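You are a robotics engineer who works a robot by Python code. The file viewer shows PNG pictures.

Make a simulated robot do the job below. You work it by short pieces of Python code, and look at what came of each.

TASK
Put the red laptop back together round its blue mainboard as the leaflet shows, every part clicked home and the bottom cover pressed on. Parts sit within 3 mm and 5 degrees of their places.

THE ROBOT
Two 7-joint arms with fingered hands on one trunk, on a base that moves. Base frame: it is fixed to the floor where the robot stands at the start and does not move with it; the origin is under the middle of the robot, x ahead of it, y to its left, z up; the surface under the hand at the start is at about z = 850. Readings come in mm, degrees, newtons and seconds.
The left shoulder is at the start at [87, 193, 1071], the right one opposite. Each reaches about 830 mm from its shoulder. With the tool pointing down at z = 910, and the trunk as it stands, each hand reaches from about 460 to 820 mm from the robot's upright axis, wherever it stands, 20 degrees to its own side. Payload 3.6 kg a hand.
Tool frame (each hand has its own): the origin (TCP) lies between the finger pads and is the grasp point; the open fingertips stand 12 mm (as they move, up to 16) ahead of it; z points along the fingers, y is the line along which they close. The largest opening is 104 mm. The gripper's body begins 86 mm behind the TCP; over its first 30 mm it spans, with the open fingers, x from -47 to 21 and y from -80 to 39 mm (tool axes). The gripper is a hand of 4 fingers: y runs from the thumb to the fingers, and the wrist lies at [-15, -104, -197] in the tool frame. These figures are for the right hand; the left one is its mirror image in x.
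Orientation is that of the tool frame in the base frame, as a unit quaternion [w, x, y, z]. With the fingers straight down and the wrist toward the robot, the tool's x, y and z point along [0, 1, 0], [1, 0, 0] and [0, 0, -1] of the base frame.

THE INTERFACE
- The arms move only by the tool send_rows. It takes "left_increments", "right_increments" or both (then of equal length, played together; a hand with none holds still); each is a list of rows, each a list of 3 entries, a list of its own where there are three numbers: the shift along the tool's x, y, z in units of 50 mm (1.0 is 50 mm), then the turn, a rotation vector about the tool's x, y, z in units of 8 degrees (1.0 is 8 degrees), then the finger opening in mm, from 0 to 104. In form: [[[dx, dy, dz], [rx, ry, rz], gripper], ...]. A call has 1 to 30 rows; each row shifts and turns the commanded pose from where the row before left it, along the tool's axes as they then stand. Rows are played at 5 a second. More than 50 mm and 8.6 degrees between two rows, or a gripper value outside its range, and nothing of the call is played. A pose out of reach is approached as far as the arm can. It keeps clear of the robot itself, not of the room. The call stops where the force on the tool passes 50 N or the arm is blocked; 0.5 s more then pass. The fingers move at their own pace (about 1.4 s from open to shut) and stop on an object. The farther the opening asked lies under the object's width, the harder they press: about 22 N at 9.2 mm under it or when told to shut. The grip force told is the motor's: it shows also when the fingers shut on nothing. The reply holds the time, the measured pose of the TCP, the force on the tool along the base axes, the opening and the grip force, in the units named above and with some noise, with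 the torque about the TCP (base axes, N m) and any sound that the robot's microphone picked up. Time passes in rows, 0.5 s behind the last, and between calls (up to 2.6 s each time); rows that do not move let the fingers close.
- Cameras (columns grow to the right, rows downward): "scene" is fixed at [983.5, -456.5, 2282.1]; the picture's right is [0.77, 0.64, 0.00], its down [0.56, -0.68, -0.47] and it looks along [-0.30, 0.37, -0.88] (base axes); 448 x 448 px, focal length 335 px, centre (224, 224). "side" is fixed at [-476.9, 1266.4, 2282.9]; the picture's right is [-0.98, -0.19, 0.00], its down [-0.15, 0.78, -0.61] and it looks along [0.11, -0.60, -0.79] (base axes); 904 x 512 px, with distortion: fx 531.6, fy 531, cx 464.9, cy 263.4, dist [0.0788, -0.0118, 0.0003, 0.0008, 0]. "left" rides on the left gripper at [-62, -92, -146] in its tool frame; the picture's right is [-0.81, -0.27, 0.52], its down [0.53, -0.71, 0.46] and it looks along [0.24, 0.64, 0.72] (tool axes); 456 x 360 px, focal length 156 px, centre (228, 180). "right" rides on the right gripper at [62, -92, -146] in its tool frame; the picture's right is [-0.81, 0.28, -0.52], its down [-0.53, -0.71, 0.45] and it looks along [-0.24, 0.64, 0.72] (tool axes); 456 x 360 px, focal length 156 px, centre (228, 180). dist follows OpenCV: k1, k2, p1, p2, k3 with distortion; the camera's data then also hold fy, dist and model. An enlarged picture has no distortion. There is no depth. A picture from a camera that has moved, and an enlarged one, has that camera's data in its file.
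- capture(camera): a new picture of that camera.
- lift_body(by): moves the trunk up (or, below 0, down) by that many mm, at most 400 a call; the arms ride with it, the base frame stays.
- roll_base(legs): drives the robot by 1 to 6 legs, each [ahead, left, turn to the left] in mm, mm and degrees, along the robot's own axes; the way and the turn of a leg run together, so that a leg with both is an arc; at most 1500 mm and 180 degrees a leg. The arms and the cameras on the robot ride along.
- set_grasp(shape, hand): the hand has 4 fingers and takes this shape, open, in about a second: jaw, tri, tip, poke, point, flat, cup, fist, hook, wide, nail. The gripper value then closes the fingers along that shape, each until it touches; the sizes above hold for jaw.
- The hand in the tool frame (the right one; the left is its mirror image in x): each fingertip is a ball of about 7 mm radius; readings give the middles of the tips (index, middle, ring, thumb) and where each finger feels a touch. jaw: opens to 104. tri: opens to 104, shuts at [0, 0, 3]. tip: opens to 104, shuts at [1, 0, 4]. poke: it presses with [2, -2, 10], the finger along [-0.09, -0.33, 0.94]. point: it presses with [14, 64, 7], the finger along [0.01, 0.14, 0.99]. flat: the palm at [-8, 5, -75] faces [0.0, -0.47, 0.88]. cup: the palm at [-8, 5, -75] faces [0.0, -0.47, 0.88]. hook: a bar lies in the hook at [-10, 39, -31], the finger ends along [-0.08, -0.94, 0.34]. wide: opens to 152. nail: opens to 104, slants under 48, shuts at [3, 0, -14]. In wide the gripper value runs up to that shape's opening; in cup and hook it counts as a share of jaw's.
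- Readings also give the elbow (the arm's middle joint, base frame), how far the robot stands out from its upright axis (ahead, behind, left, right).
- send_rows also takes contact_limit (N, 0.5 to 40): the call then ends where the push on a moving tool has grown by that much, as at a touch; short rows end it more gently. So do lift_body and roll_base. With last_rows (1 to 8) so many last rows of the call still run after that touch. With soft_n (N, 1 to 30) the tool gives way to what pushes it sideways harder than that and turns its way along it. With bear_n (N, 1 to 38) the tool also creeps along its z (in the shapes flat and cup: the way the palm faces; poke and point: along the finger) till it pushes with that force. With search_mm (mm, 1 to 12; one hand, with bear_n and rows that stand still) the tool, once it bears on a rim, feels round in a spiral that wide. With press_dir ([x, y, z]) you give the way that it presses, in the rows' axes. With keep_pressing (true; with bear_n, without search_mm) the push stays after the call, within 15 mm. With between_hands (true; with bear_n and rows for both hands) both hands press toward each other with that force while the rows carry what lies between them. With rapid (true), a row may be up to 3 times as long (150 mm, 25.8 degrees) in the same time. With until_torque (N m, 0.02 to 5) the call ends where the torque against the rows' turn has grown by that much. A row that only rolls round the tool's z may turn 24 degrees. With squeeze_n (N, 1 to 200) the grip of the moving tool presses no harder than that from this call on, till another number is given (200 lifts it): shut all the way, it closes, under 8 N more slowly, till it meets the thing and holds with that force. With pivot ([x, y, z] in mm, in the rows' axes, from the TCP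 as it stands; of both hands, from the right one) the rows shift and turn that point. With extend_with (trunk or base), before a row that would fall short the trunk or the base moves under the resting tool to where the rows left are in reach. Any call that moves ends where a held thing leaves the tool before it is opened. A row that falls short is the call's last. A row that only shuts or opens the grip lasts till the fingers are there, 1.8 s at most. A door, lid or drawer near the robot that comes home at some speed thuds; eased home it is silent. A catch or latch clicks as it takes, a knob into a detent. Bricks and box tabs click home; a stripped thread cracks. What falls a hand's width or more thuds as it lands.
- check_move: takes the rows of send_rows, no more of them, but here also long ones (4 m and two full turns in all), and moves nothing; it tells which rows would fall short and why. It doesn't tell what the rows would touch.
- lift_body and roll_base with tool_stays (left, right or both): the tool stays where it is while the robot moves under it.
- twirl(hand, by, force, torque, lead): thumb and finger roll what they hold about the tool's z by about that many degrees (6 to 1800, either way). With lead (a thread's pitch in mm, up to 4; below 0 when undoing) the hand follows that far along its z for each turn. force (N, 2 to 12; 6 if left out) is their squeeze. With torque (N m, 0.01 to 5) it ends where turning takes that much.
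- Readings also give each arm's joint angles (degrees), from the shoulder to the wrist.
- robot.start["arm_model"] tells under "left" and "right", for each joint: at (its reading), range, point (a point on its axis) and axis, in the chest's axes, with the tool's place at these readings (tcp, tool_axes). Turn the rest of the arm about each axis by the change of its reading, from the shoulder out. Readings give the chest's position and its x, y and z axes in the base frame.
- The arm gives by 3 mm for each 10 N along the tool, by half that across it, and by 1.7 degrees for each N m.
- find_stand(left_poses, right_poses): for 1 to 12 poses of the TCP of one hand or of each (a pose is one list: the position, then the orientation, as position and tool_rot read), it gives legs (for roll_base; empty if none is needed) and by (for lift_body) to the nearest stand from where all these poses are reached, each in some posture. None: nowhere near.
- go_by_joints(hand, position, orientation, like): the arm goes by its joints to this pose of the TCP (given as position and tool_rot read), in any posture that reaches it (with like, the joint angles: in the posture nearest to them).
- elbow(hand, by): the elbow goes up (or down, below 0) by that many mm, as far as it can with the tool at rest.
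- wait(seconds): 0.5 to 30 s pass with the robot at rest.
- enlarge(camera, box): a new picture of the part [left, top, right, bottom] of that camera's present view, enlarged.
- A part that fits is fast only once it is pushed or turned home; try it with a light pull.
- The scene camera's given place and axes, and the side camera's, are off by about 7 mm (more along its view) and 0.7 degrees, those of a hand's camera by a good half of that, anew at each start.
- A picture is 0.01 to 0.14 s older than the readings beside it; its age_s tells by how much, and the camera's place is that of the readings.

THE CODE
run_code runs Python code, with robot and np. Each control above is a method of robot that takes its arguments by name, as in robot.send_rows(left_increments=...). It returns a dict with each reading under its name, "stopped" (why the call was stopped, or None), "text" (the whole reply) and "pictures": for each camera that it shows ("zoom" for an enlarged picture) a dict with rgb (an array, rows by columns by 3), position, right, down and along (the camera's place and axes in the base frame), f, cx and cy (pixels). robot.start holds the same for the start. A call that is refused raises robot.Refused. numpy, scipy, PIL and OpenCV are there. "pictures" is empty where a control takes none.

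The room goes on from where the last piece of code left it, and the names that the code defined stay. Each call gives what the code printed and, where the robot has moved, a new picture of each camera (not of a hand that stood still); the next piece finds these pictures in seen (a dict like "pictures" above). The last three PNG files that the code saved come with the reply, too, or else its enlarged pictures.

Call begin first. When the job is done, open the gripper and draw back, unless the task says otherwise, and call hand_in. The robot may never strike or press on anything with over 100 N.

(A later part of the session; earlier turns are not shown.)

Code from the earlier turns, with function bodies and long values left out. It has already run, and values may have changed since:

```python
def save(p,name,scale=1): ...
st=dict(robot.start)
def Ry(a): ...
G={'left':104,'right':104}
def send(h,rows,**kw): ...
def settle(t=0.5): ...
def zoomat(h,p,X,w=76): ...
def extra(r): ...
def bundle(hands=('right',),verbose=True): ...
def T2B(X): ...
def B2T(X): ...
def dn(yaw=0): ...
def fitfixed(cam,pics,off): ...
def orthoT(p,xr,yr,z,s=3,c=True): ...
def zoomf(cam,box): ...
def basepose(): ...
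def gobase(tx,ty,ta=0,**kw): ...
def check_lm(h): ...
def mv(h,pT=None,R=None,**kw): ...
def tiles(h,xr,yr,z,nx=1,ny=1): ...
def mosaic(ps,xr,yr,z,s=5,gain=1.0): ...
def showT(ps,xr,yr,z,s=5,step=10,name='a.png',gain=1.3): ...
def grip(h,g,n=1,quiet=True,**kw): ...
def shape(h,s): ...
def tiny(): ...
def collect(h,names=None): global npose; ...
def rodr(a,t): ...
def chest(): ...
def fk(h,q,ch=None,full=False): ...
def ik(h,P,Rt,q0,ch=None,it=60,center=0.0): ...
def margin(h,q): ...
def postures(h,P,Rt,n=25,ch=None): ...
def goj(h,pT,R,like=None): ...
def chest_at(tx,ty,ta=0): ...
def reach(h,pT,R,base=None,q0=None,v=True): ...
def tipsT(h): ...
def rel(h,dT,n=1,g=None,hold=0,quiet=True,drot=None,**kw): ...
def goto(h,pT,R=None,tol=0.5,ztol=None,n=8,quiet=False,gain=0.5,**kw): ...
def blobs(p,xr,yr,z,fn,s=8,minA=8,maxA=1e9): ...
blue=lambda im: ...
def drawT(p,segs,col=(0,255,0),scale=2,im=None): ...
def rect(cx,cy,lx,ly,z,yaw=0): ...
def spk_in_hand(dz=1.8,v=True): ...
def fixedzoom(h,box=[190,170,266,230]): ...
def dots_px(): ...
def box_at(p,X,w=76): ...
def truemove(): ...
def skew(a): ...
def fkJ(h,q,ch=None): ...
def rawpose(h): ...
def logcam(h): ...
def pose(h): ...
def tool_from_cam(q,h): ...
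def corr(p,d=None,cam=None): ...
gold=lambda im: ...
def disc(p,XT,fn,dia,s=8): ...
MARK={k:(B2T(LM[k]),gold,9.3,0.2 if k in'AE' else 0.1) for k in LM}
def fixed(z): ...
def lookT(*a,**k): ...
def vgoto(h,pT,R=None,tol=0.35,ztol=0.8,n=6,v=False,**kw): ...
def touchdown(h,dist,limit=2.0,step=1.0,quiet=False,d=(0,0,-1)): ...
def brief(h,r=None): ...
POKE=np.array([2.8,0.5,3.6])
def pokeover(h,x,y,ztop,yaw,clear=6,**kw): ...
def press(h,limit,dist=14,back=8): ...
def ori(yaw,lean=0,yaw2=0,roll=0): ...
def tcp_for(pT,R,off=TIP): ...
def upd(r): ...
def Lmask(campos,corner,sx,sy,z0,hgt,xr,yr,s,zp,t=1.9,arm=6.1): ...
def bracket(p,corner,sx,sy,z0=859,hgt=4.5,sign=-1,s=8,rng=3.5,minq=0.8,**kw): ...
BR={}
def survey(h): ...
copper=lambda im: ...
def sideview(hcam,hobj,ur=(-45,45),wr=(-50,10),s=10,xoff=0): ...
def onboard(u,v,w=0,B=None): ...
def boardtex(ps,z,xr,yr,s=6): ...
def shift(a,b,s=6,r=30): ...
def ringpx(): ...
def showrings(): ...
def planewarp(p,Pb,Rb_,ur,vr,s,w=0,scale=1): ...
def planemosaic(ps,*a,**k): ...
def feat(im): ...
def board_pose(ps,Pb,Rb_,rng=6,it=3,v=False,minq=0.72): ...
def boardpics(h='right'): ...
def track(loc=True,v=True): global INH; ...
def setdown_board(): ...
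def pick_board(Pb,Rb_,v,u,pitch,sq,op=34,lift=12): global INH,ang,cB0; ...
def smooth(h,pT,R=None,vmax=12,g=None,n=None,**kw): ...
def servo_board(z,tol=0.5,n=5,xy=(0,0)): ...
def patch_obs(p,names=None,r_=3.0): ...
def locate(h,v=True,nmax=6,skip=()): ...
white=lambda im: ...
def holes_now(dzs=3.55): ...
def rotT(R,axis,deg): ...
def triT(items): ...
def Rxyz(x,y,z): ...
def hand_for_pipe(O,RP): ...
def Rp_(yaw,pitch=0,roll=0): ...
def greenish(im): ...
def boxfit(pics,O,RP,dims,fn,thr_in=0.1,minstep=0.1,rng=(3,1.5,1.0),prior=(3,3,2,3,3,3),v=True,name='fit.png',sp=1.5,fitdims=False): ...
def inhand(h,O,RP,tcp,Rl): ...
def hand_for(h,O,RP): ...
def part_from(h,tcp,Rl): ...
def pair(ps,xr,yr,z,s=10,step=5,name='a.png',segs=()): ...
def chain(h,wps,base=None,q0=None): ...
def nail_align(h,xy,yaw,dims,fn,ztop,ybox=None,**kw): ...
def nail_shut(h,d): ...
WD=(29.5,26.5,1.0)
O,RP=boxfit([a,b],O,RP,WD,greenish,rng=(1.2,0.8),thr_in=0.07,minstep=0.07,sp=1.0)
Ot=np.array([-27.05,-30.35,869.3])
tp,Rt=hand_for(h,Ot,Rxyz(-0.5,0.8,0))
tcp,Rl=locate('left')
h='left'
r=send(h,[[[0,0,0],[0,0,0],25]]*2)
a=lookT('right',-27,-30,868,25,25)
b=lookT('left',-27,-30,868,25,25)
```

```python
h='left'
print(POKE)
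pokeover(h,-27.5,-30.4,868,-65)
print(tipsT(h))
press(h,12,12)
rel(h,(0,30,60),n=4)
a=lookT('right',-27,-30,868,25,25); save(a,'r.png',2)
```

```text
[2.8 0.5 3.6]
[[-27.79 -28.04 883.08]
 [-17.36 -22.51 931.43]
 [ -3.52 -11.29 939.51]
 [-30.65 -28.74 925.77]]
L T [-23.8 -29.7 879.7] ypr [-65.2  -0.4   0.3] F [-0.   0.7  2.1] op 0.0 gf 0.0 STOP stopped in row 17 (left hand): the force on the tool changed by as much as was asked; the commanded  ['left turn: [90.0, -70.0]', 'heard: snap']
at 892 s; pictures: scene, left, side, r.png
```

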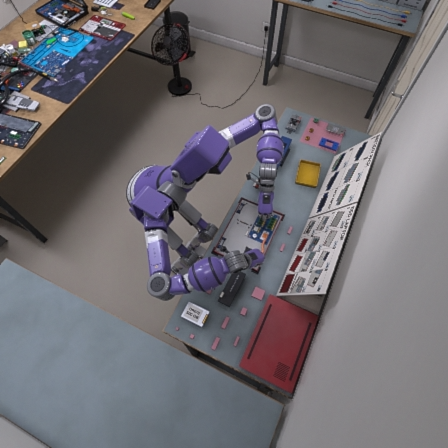

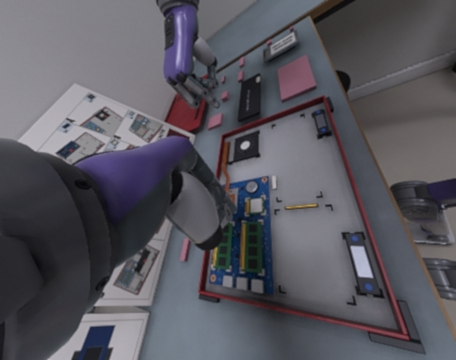

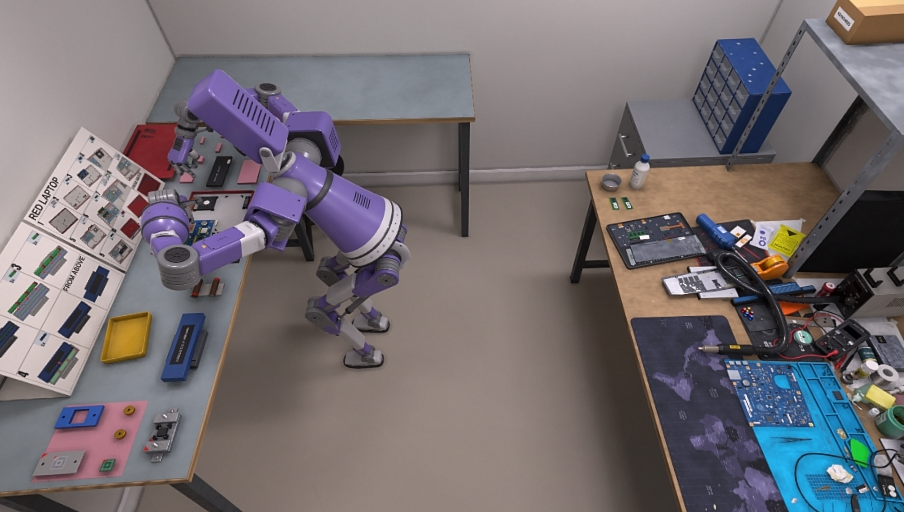

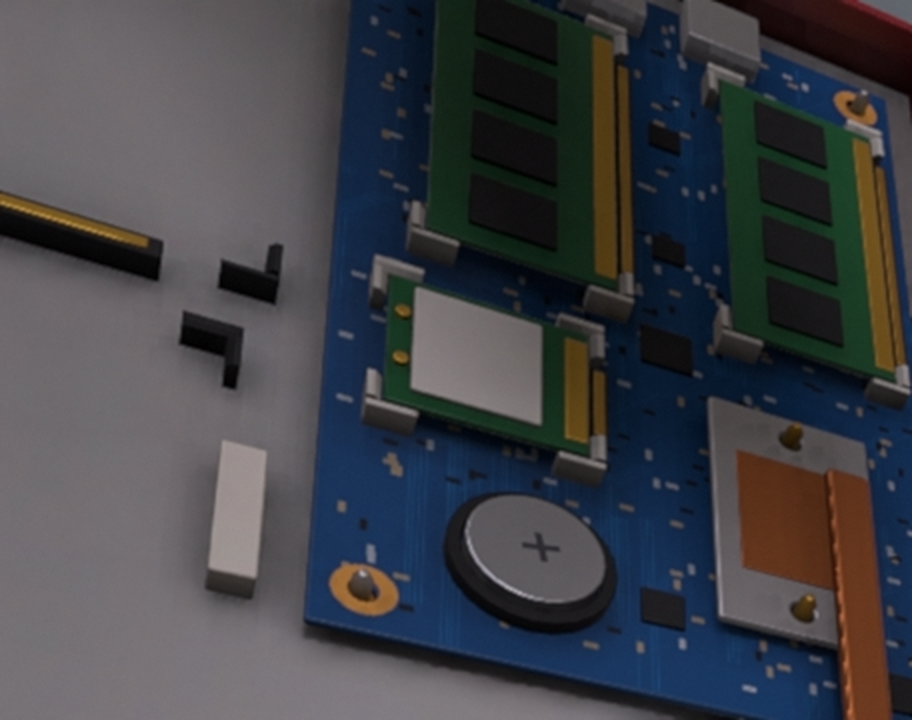

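```python
print(basepose())
for base in ((-560,-130,0),(-540,-160,0)):
    print(base)
    chain('right',[((-99,-511,930),90),((-99,-511,870),90),((-95,-250,930),45),((-94,30,930),0),((-94,30,875),0)],base=base)
mv('left',(-10,150,985),dn(-50),step=25)
mv('right',(-20,-300,985),dn(45),step=25)
gobase(-560,-130,0)
mv('left',(-10,215,950),dn(-65),step=25)
mv('right',(-70,-560,950),dn(50),step=25)
locate('right'); locate('left')
a=lookT('right',-99,-511,865,65,50); save(a,'r.png',2)
showT([a],(-165,-35),(-565,-455),867,s=7,step=10,name='a.png')
b=lookT('left',-94,30,862,65,70); save(b,'l.png',2)
```

```text
(array([-473.19,  -52.88]), -5.8500000000000005)
(-560, -130, 0)
90 r [ -99. -511.  930.] [115.  76. -70.  83. 123. -95. -78.] err 0.0 marg 20 elbow [-368. -618. 1071.]
90 r [ -99. -511.  870.] [104.  77. -67.  84. 122. -89. -83.] err 0.0 marg 26 elbow [-373. -619. 1054.]
45 r [ -95. -250.  930.] [114.  61. -68. 128.  81. -69.  23.] err 0.0 marg 16 elbow [-294. -581. 1057.]
0 r [-94.  30. 930.] [140.  -4. -94.  99.  69. -91. 103.] err 0.0 marg 19 elbow [-171. -271. 1158.]
0 r [-94.  30. 875.] [133.  -4. -98. 100.  61. -90. 106.] err 0.0 marg 19 elbow [-163. -268. 1119.]
(-540, -160, 0)
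90 r [ -99. -511.  930.] [110.  79. -64.  94. 124. -92. -72.] err 0.0 marg 23 elbow [-365. -653. 1068.]
90 r [ -99. -511.  870.] [ 99.  80. -63.  95. 122. -84. -77.] err 0.0 marg 31 elbow [-371. -654. 1054.]
45 r [ -95. -250.  930.] [115.  57. -69. 133.  77. -72.  31.] err 0.0 marg 11 elbow [-256. -598. 1057.]
0 r [-94.  30. 930.] [140. -10. -94.  96.  70. -92. 106.] err 0.0 marg 13 elbow [-158. -270. 1160.]
0 r [-94.  30. 875.] [133. -10. -98.  96.  62. -91. 109.] err 0.0 marg 13 elbow [-151. -266. 1120.]
L T [-12.2 151.2 985.3] ypr [-50.   -0.1  -0.1] F [-0.3 -0.4  0.5] op 0.0 gf 0.0  ['left turn: [180.0, -160.0]']
R T [ -20.4 -299.7  985.6] ypr [45.1 -0.2 -0.4] F [ 1.  -0.2  0.5] op 0.2 gf 0.1  ['right turn: [180.0, -170.0]']
base (array([-553.69, -129.59]), -0.25) None [] [527.0, 284.0, 566.0, 548.0]
L T [-10.4 215.7 950.2] ypr [-65.   -0.2  -0. ] F [-0.2 -0.4 -0.2] op 0.0 gf 0.1  ['left turn: [60.0, -200.0]']
R T [ -70.2 -559.8  949. ] ypr [50.2 -0.   0.2] F [0.5 0.6 0.6] op 0.2 gf 0.1  ['right turn: [220.0, -60.0]']
 loc 0 S4 HUB S3 rms 0.37 TCP [ -70.77 -560.09  949.96] ypr [50.18  0.05  0.15] est [ -70.2 -559.8  949. ]
 loc 0 drfl drnl S1 S2 drfr drnr rms 1.04 TCP [-10.84 214.45 949.74] ypr [-64.86  -0.38   0.12] est [-10.4 215.7 950.3]
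at 901 s; pictures: scene, right, left, side, r.png, a.png, l.png
```

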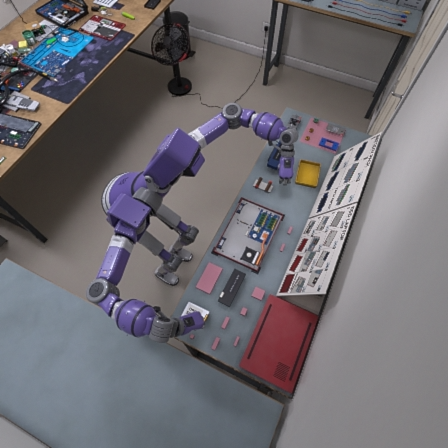

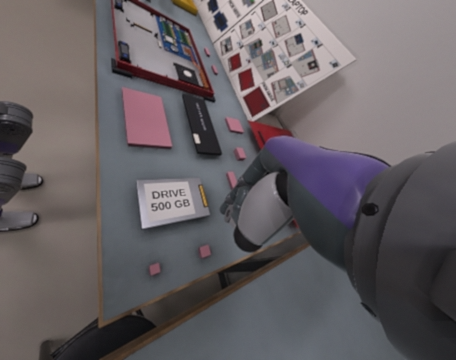

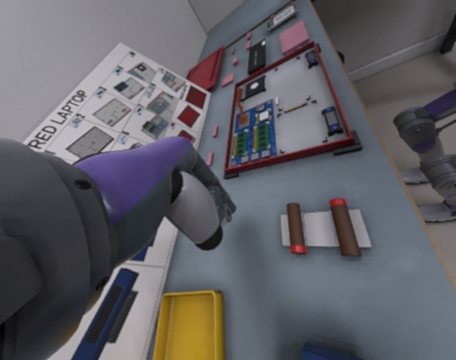

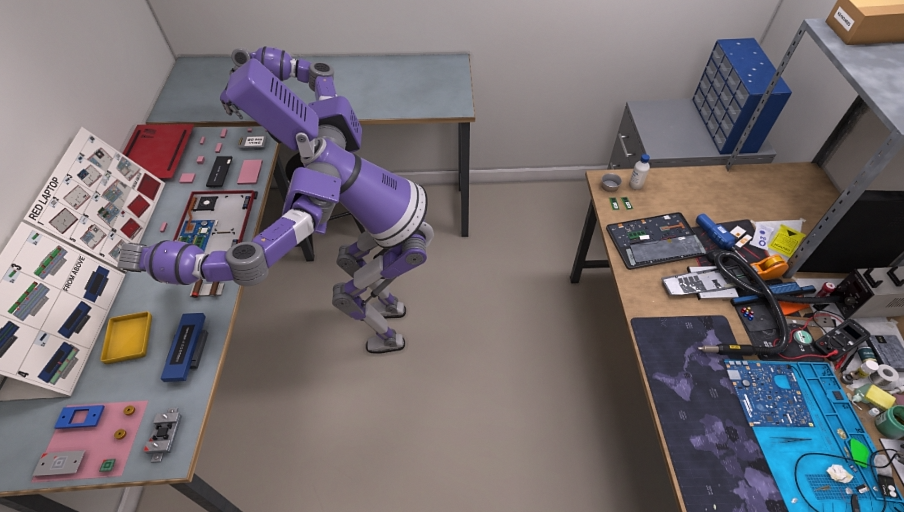

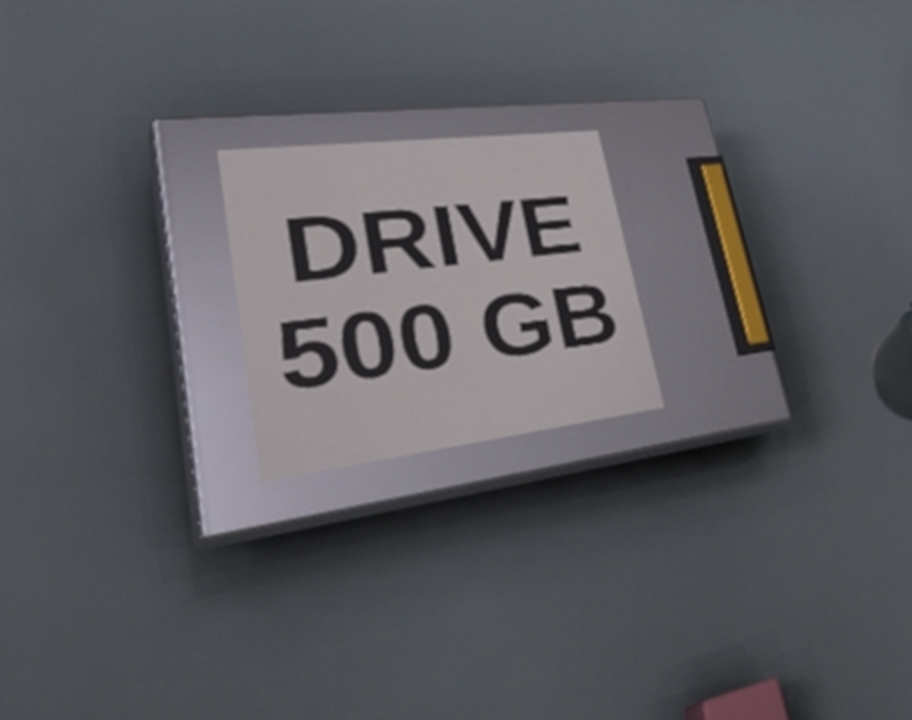

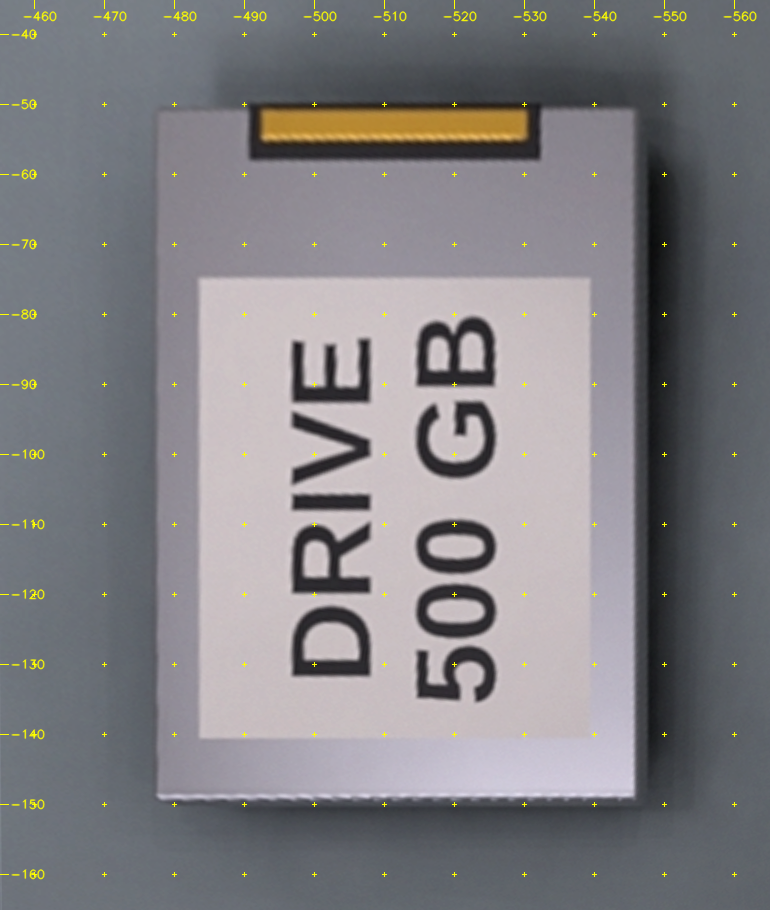

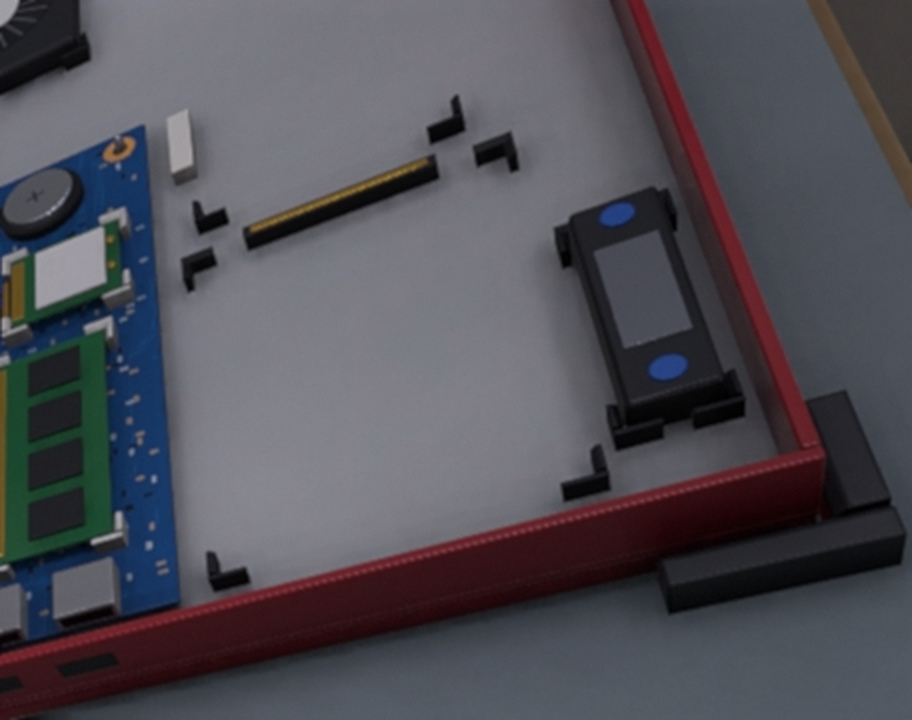

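```python
print({k:v[0] if isinstance(v,tuple) else v for k,v in MARK.items()})
print(BR)
h='right'
a0=a
mv(h,(-60,-620,905),dn(90),step=20)
locate(h)
a=lookT('right',-99,-511,865,65,50); save(a,'r.png',2)
pair([a0,a],(-165,-35),(-565,-455),866,s=7,step=10)
print(B2T(corr(a0)['position']),B2T(corr(a)['position']))
showT([b],(-165,-40),(-40,100),866,s=6,step=10,name='b.png')
```

```text
{'S1': array([-143.72,   65.  ,  868.3 ]), 'S2': array([-143.7,   21. ,  868.3]), 'S3': array([-143.45, -145.  ,  868.3 ]), 'S4': array([-143.45, -189.  ,  868.3 ]), 'HUB': array([  -3.74, -166.88,  867.3 ])}
{'drfl': [array([-58.41,  80.01, 861.25]), 1, 1], 'drfr': [array([-58.42, -20.65, 861.25]), 1, -1], 'drnl': [array([-128.97,   79.87,  861.25]), -1, 1], 'drnr': [array([-128.9 ,  -20.73,  861.25]), -1, -1], 'bafl': [array([-62.4 , -36.39, 861.25]), 1, 1], 'bafr': [array([ -62.29, -201.63,  861.25]), 1, -1], 'banl': [array([-120.87,  -36.47,  861.25]), -1, 1], 'banr': [array([-120.87, -201.72,  861.25]), -1, -1]}
R T [ -62.2 -620.8  905.3] ypr [90.1  0.2 -0.3] F [ 0.4  0.5 -0.2] op 0.2 gf 0.0  ['right turn: [270.0, -10.0]']
 loc 0  rms None TCP [ -60.96 -620.29  905.7 ] ypr [90.16  0.19 -0.38] est [ -62.2 -620.8  905.3]
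[-176.86 -591.46 1093.72] [-123.43 -712.11 1049.13]
at 903 s; pictures: scene, right, side, r.png, a.png, b.png
```

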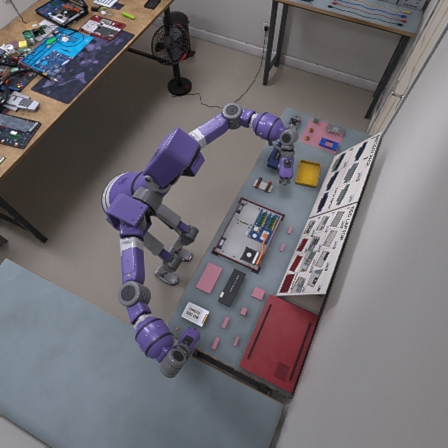

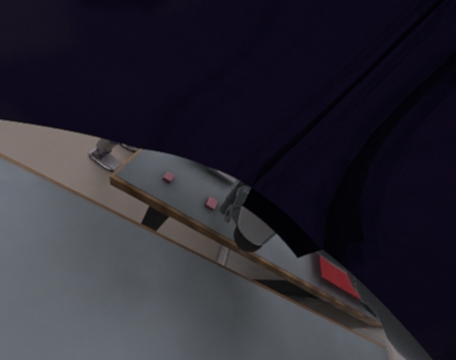

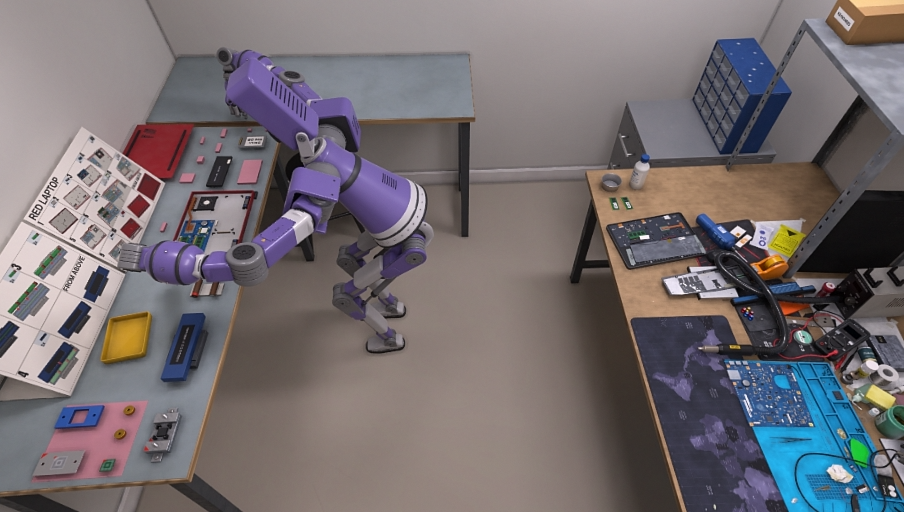

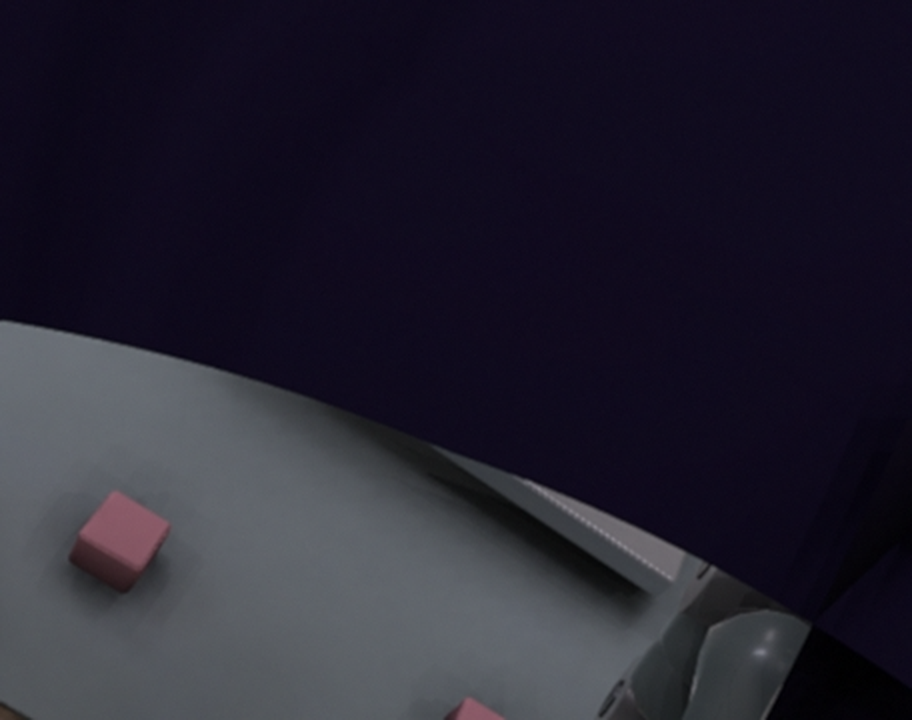

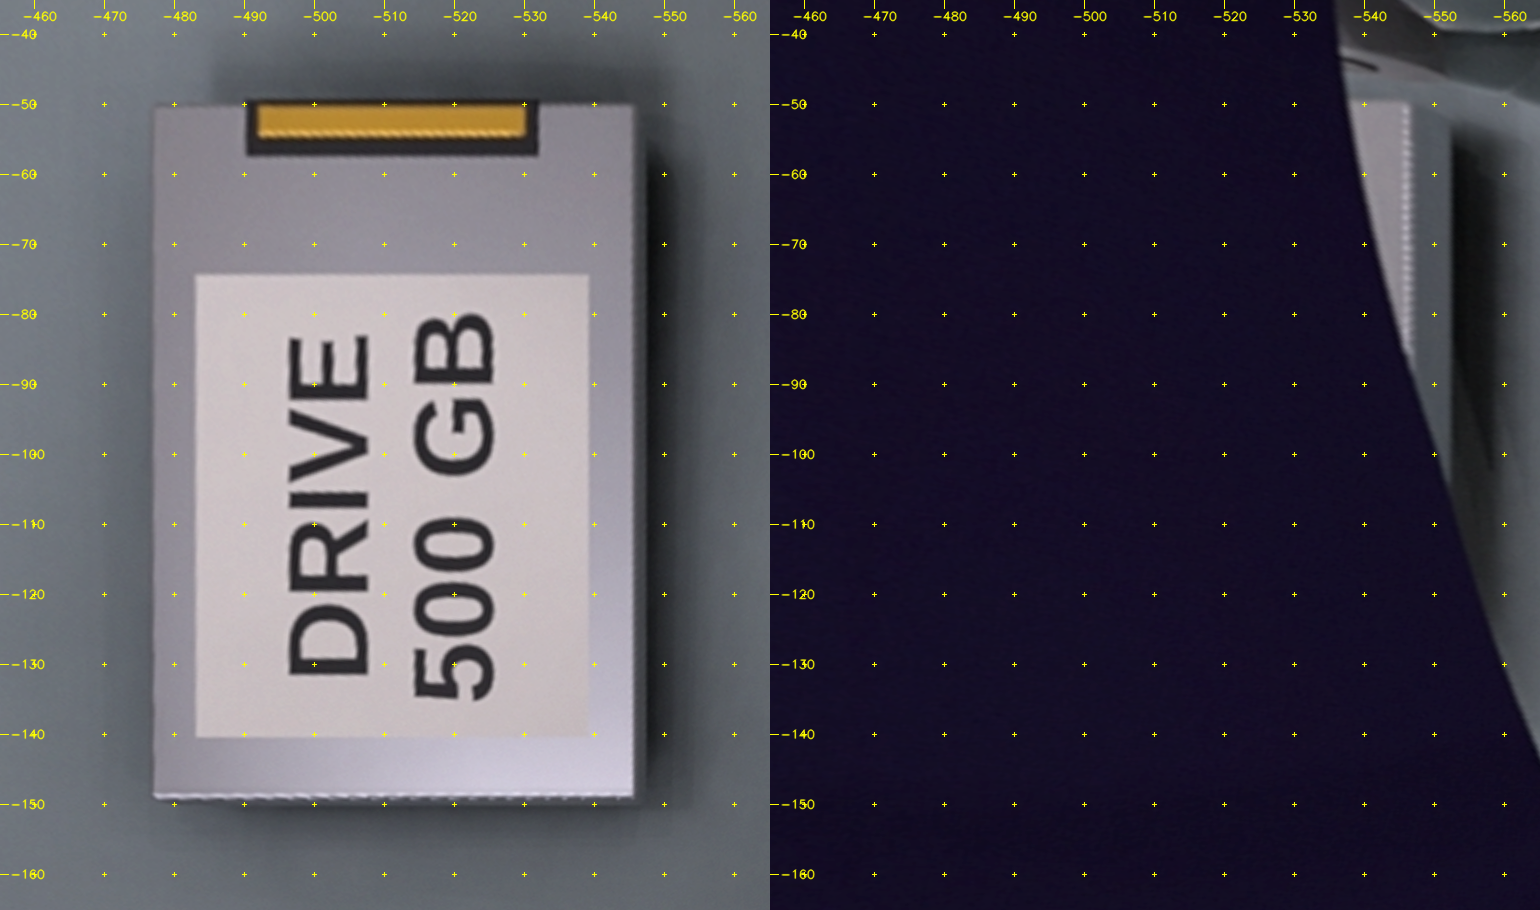

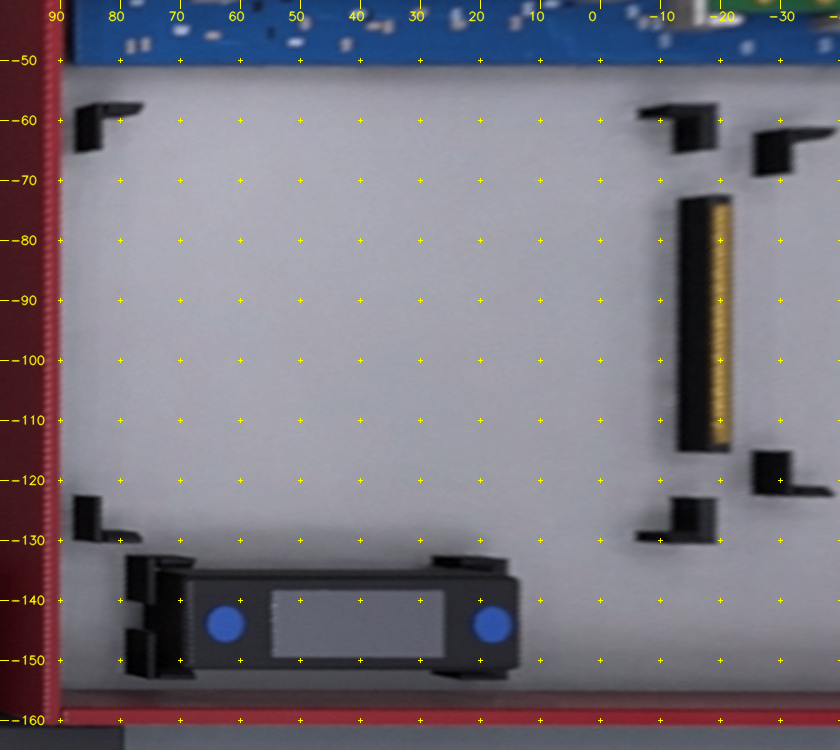

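```python
h='right'
mv(h,(-74,-520,950),dn(90),step=20)
shape(h,'tri'); G[h]=84; grip(h,84,2)
R=dn(90)
mv(h,(-73.7,-510.7,900),R,step=15)
goto(h,(-73.7,-510.7,882),R,n=3)
print(st['right_joint angles']); print(tipsT(h))
tcp,Rl=locate(h)
a=lookT('right',-85,-511,865,65,55); save(a,'r.png',2)
showT([a],(-165,-35),(-575,-450),866.5,s=6,step=10,name='a.png')
```

```text
R T [ -70.8 -518.   951.3] ypr [90.   0.4  0. ] F [0.4 0.1 0.3] op 0.2 gf 0.0  ['right turn: [250.0, -90.0]']
R T [ -74.4 -512.1  900. ] ypr [89.9 -0.2  0.2] F [-0.7 -0.3  0.1] op 83.7 gf 0.0  ['right turn: [240.0, -100.0]']
it 2 R T [ -74.  -511.4  882.5] ypr [89.9  0.2  0.2] F [-0.2 -1.1  0.6] op 83.7 gf 0.1  ['right turn: [230.0, -100.0]']
[107.5, 71.2, -64.8, 77.4, 119.5, -93.6, -81.6]
[[ -83.   -462.39  879.11]
 [ -65.11 -462.81  878.76]
 [ -48.7  -517.94  937.1 ]
 [ -73.92 -562.1   879.22]]
 loc 0  rms None TCP [ -74.85 -512.03  882.29] ypr [89.94  0.13  0.27] est [ -74.  -511.4  882.5]
at 910 s; pictures: scene, right, side, r.png, a.png
```

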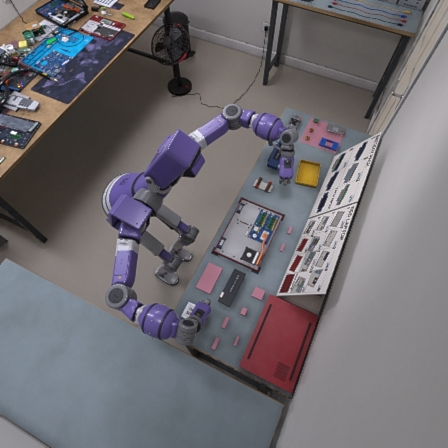

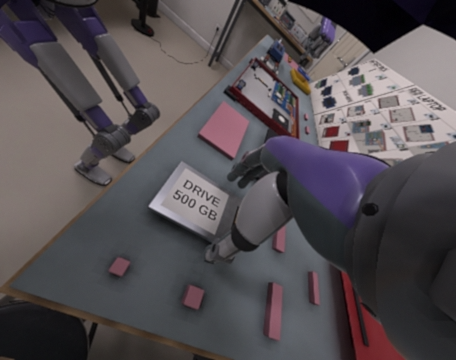

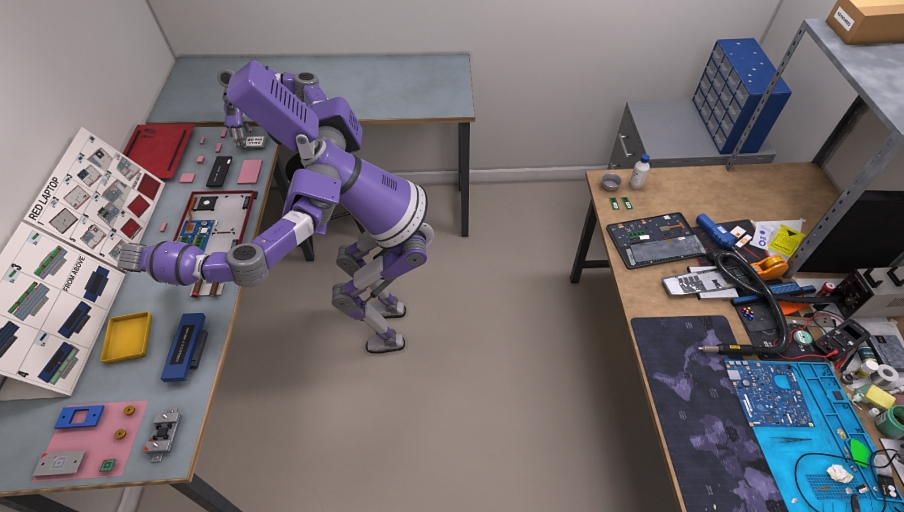

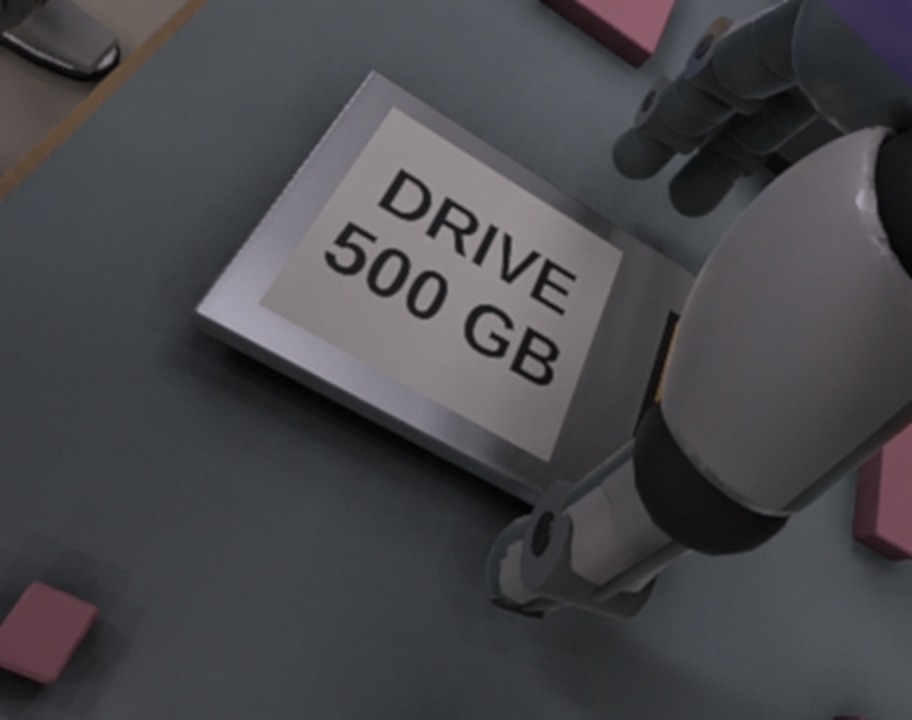

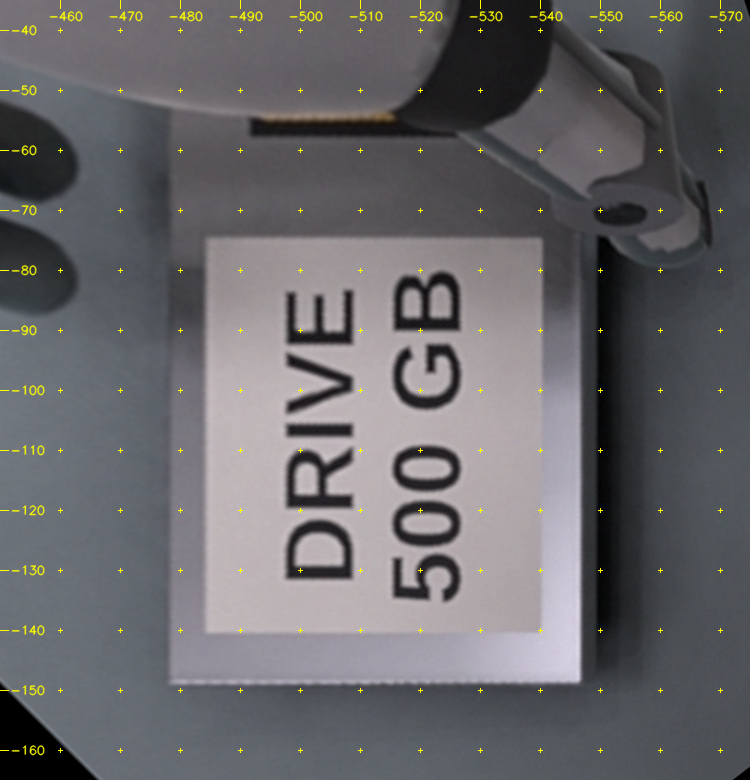

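```python
h='right'
goto(h,(-72.8,-511.2,868.6),dn(90),n=4,contact_limit=3)
r=send(h,[[[0,0,0],[0,0,0],0]]*2,squeeze_n=12); G[h]=0; brief(h,r); print(st.get('right_touch'), tipsT(h))
rel(h,(0,0,12),n=4,quiet=False); settle(1.0); print(st.get('right_touch'), st['text'].split('right_mean force')[1][:30] if 'right_mean force' in st['text'] else '')
a=lookT('right',-85,-511,875,65,55); save(a,'r.png',2)
tcp,Rl=locate(h)
a=lookT('right',-85,-511,875,65,55)
showT([a],(-165,-35),(-575,-450),tcp[2]-2,s=6,step=10,name='a.png')
```

```text
it 2 R T [ -72.9 -511.4  868.7] ypr [90.   0.2  0.3] F [-0.8  0.6 -0.6] op 83.7 gf 0.1  ['right turn: [230.0, -100.0]']
R T [ -72.8 -511.3  868.6] ypr [90.   0.1  0.2] F [-0.4  0.4 -0.6] op 63.9 gf 12.4  ['right turn: [230.0, -100.0]']
[[9.4, 34.9, 3.6], [-8.3, 33.6, 4.0], None, [0.5, -36.0, 2.7]] [[ -81.34 -472.74  864.26]
 [ -64.54 -472.45  865.49]
 [ -46.7  -518.52  930.91]
 [ -72.6  -552.14  865.69]]
R T [ -72.7 -511.5  880.2] ypr [90.   0.2  0.1] F [ 0.3  0.1 -0.6] op 64.3 gf 12.6  ['right turn: [230.0, -100.0]']
[[8.5, 34.6, 3.3], [-9.2, 33.2, 3.9], None, [0.5, -36.2, 3.4]] : [-0.2, 0.16, -0.67]
right_mo
 loc 0  rms None TCP [ -73.05 -511.72  878.81] ypr [89.86  0.16  0.22] est [ -72.6 -511.5  880.2]
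at 916 s; pictures: scene, right, side, r.png, a.png
```

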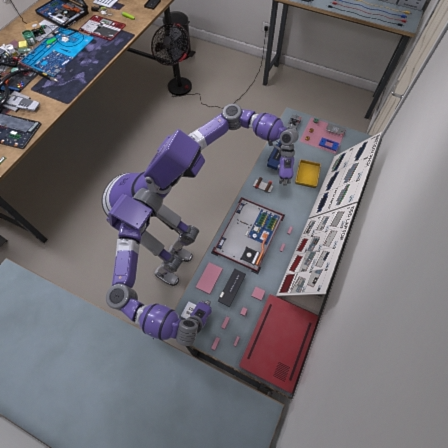

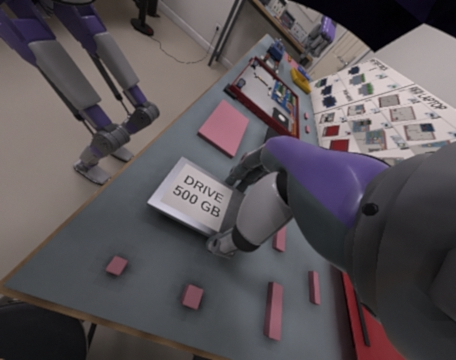

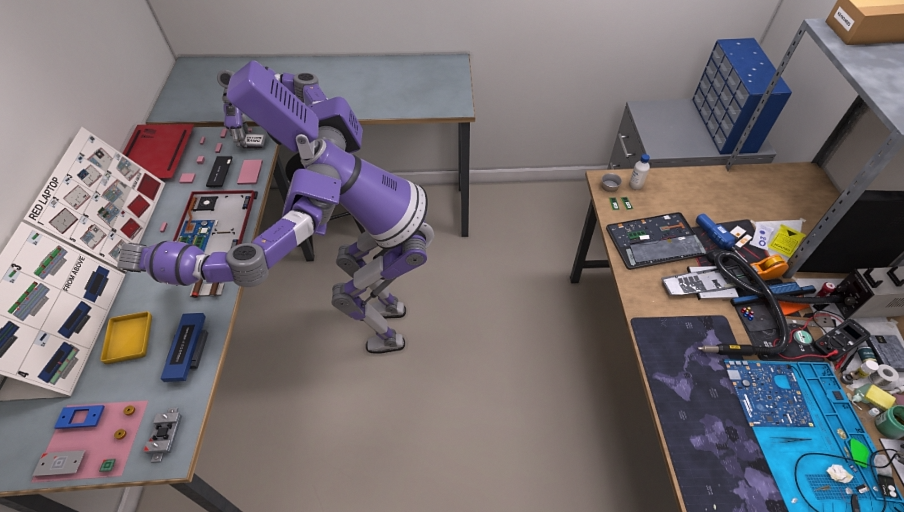

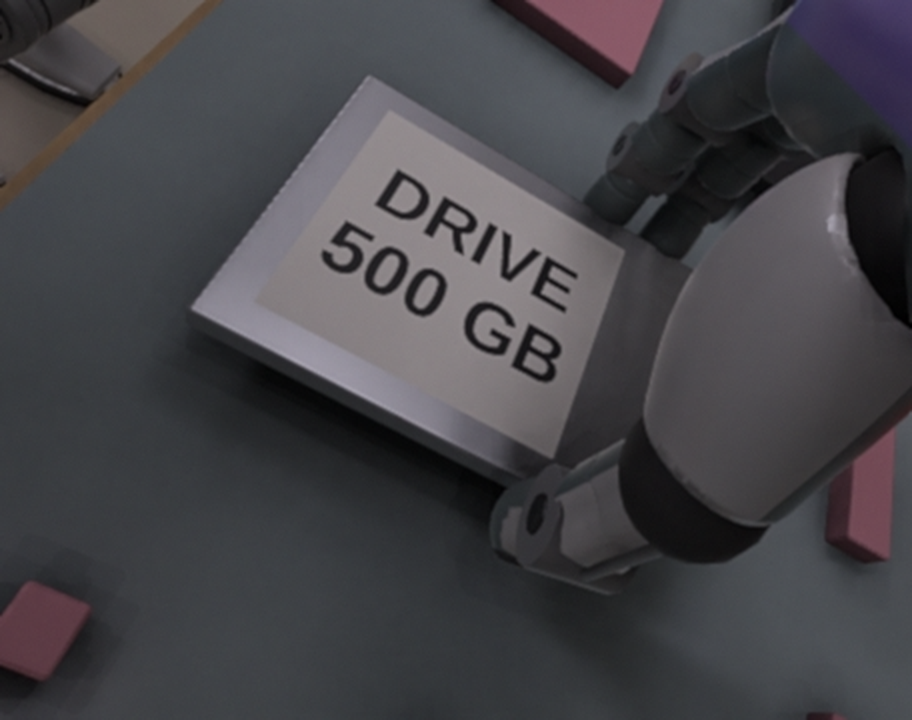

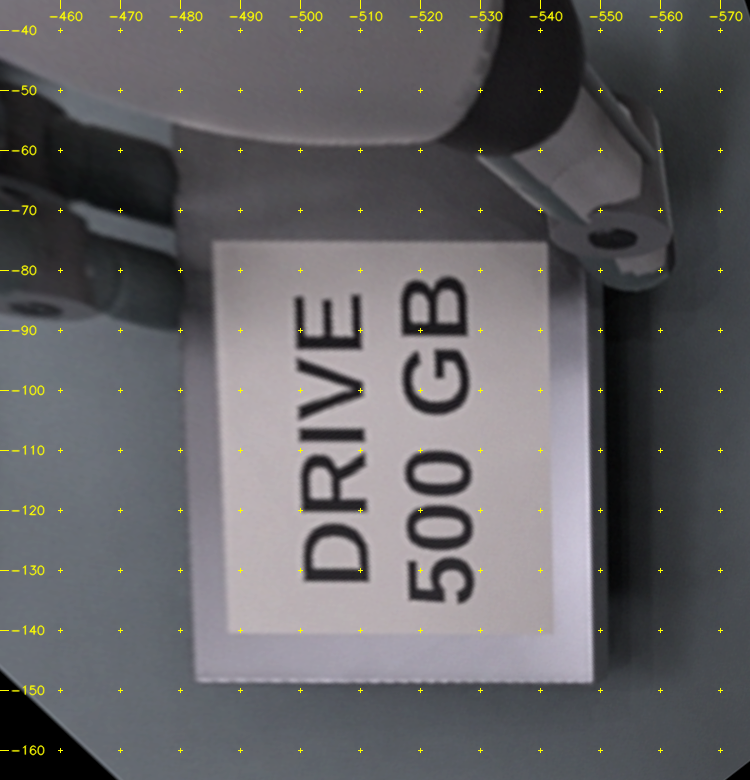

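```python
h='right'
r=send(h,[[[0,0,0],[0,0,0],0]]*2,squeeze_n=18); brief(h,r)
rel(h,(0,0,12),n=4,quiet=False); settle(1.5); print(st.get('right_touch'), st['text'].split('right_mean force')[1][:30])
tcp,Rl=locate(h)
a=lookT('right',-85,-511,tcp[2],65,55); save(a,'r.png',2)
showT([a],(-165,-35),(-575,-450),tcp[2]-2,s=6,step=10,name='a.png')
```

```text
R T [ -72.6 -511.5  880.2] ypr [90.   0.2  0.1] F [-0.1  0.8 -0.7] op 63.3 gf 17.8  ['right turn: [230.0, -100.0]']
R T [ -72.5 -511.4  892.3] ypr [90.   0.2  0.2] F [ 0.  -0.7 -0.6] op 61.2 gf 17.7  ['right turn: [240.0, -100.0]']
[[8.1, 33.4, 3.9], [-8.8, 34.1, 3.6], None, [-0.2, -35.6, 1.6]] : [-0.08, -0.01, -0.91]
right_
 loc 0  rms None TCP [ -72.49 -511.35  892.7 ] ypr [89.9   0.21  0.06] est [ -72.5 -511.4  892.1]
at 920 s; pictures: scene, right, side, r.png, a.png
```

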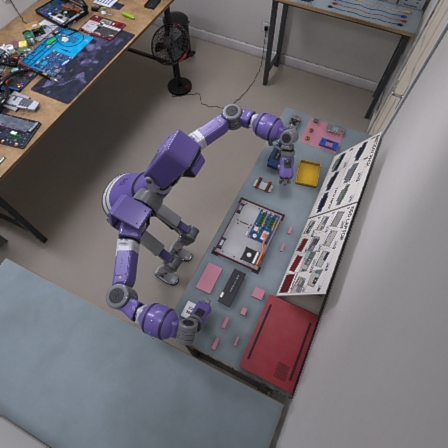

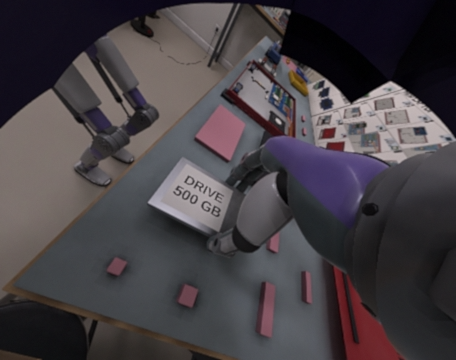

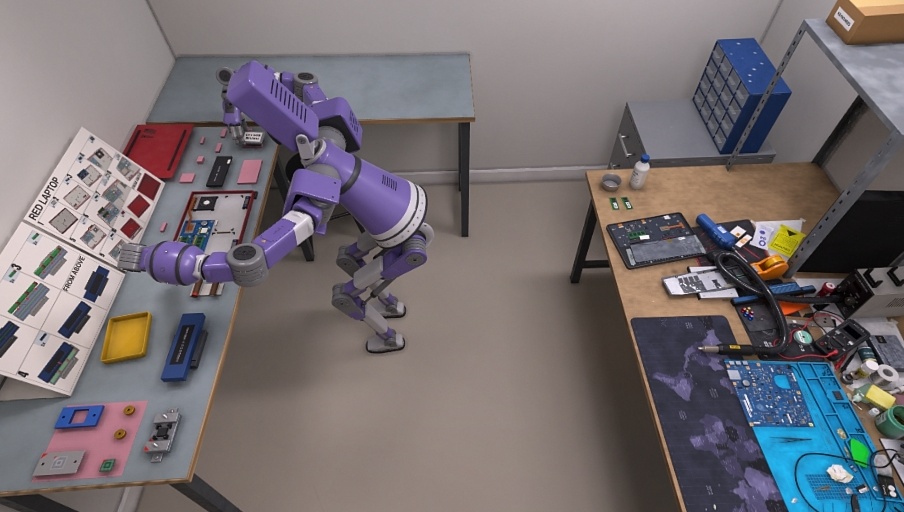

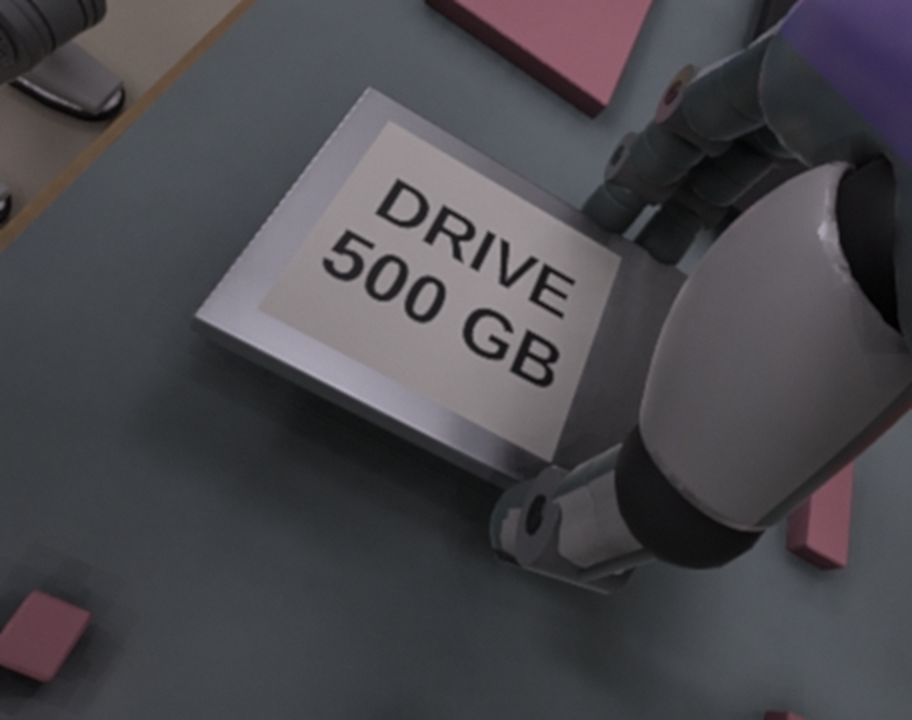

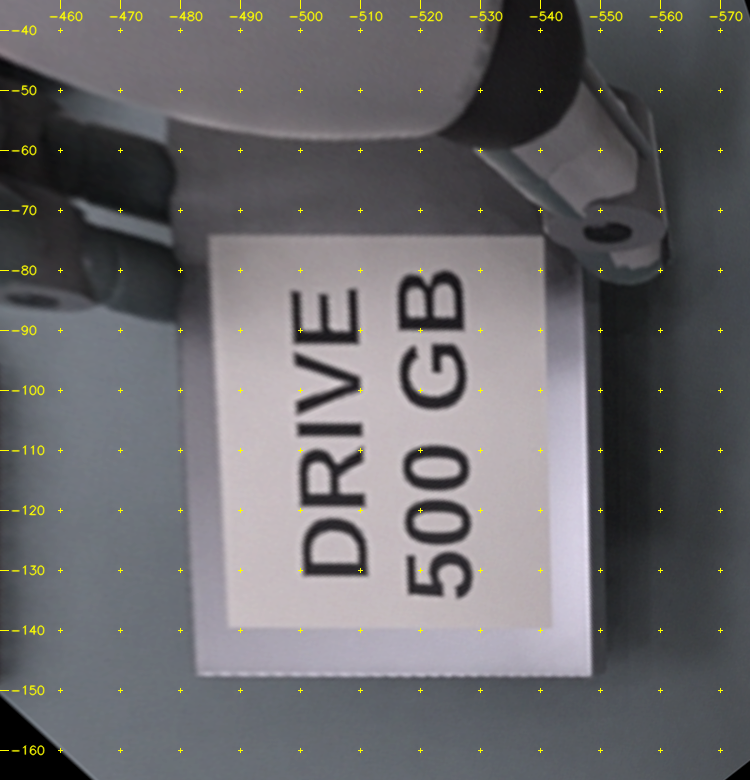

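```python
h='right'
smooth(h,(-72,-500,903),dn(88),vmax=5)
smooth(h,(-85,-250,903),dn(45),vmax=12); print(st.get('right_touch'))
smooth(h,(-93,3,903),dn(0),vmax=12); print(st.get('right_touch'))
smooth(h,(-93,3,888),dn(0),vmax=4)
tcp,Rl=locate('right',skip=('drfl','drfr','drnl','drnr')); locate('left',skip=('drfl','drfr','drnl','drnr'))
a=lookT('right',-94,35,880,45,60); b=lookT('left',-94,30,880,50,60)
save(a,'r.png',2); save(b,'l.png',2)
pair([a,b],(-145,-45),(-30,90),882,s=7,step=10)
```

```text
R T [ -72.5 -500.1  903.3] ypr [88.2 -0.1  0.2] F [ 0.4  0.2 -1.4] op 62.6 gf 18.6  ['right turn: [230.0, -100.0]']
R T [ -82.8 -250.1  903.8] ypr [45.1 -0.1 -0.1] F [ 1.6  0.1 -1.1] op 62.9 gf 18.0  ['right turn: [140.0, -190.0]']
[[8.9, 33.3, 4.0], [-8.7, 34.2, 4.4], None, [0.2, -35.7, 3.1]]
R T [-91.4   3.1 904.9] ypr [-0.5 -0.1 -0.1] F [-0.4  0.2 -0.6] op 61.4 gf 17.7  ['right turn: [70.0, -180.0]']
[[9.0, 34.5, 3.7], [-7.6, 34.9, 4.0], None, [0.9, -36.1, 2.8]]
R T [-93.8   3.2 888. ] ypr [-0.   0.1  0.3] F [-0.2 -0.1 -0.4] op 62.7 gf 17.6  ['right turn: [70.0, -180.0]']
 loc 3 S2 S1 S3 S4 banr rms 0.8 TCP [-93.95   2.76 888.21] ypr [0.04 0.09 0.17] est [-93.8   3.2 888. ]
 loc 0 S1 S2 rms 0.35 TCP [-10.29 214.82 949.39] ypr [-64.9   -0.32   0.09] est [ -9.6 215.2 950.8]
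at 935 s; pictures: scene, right, side, r.png, l.png, a.png
```

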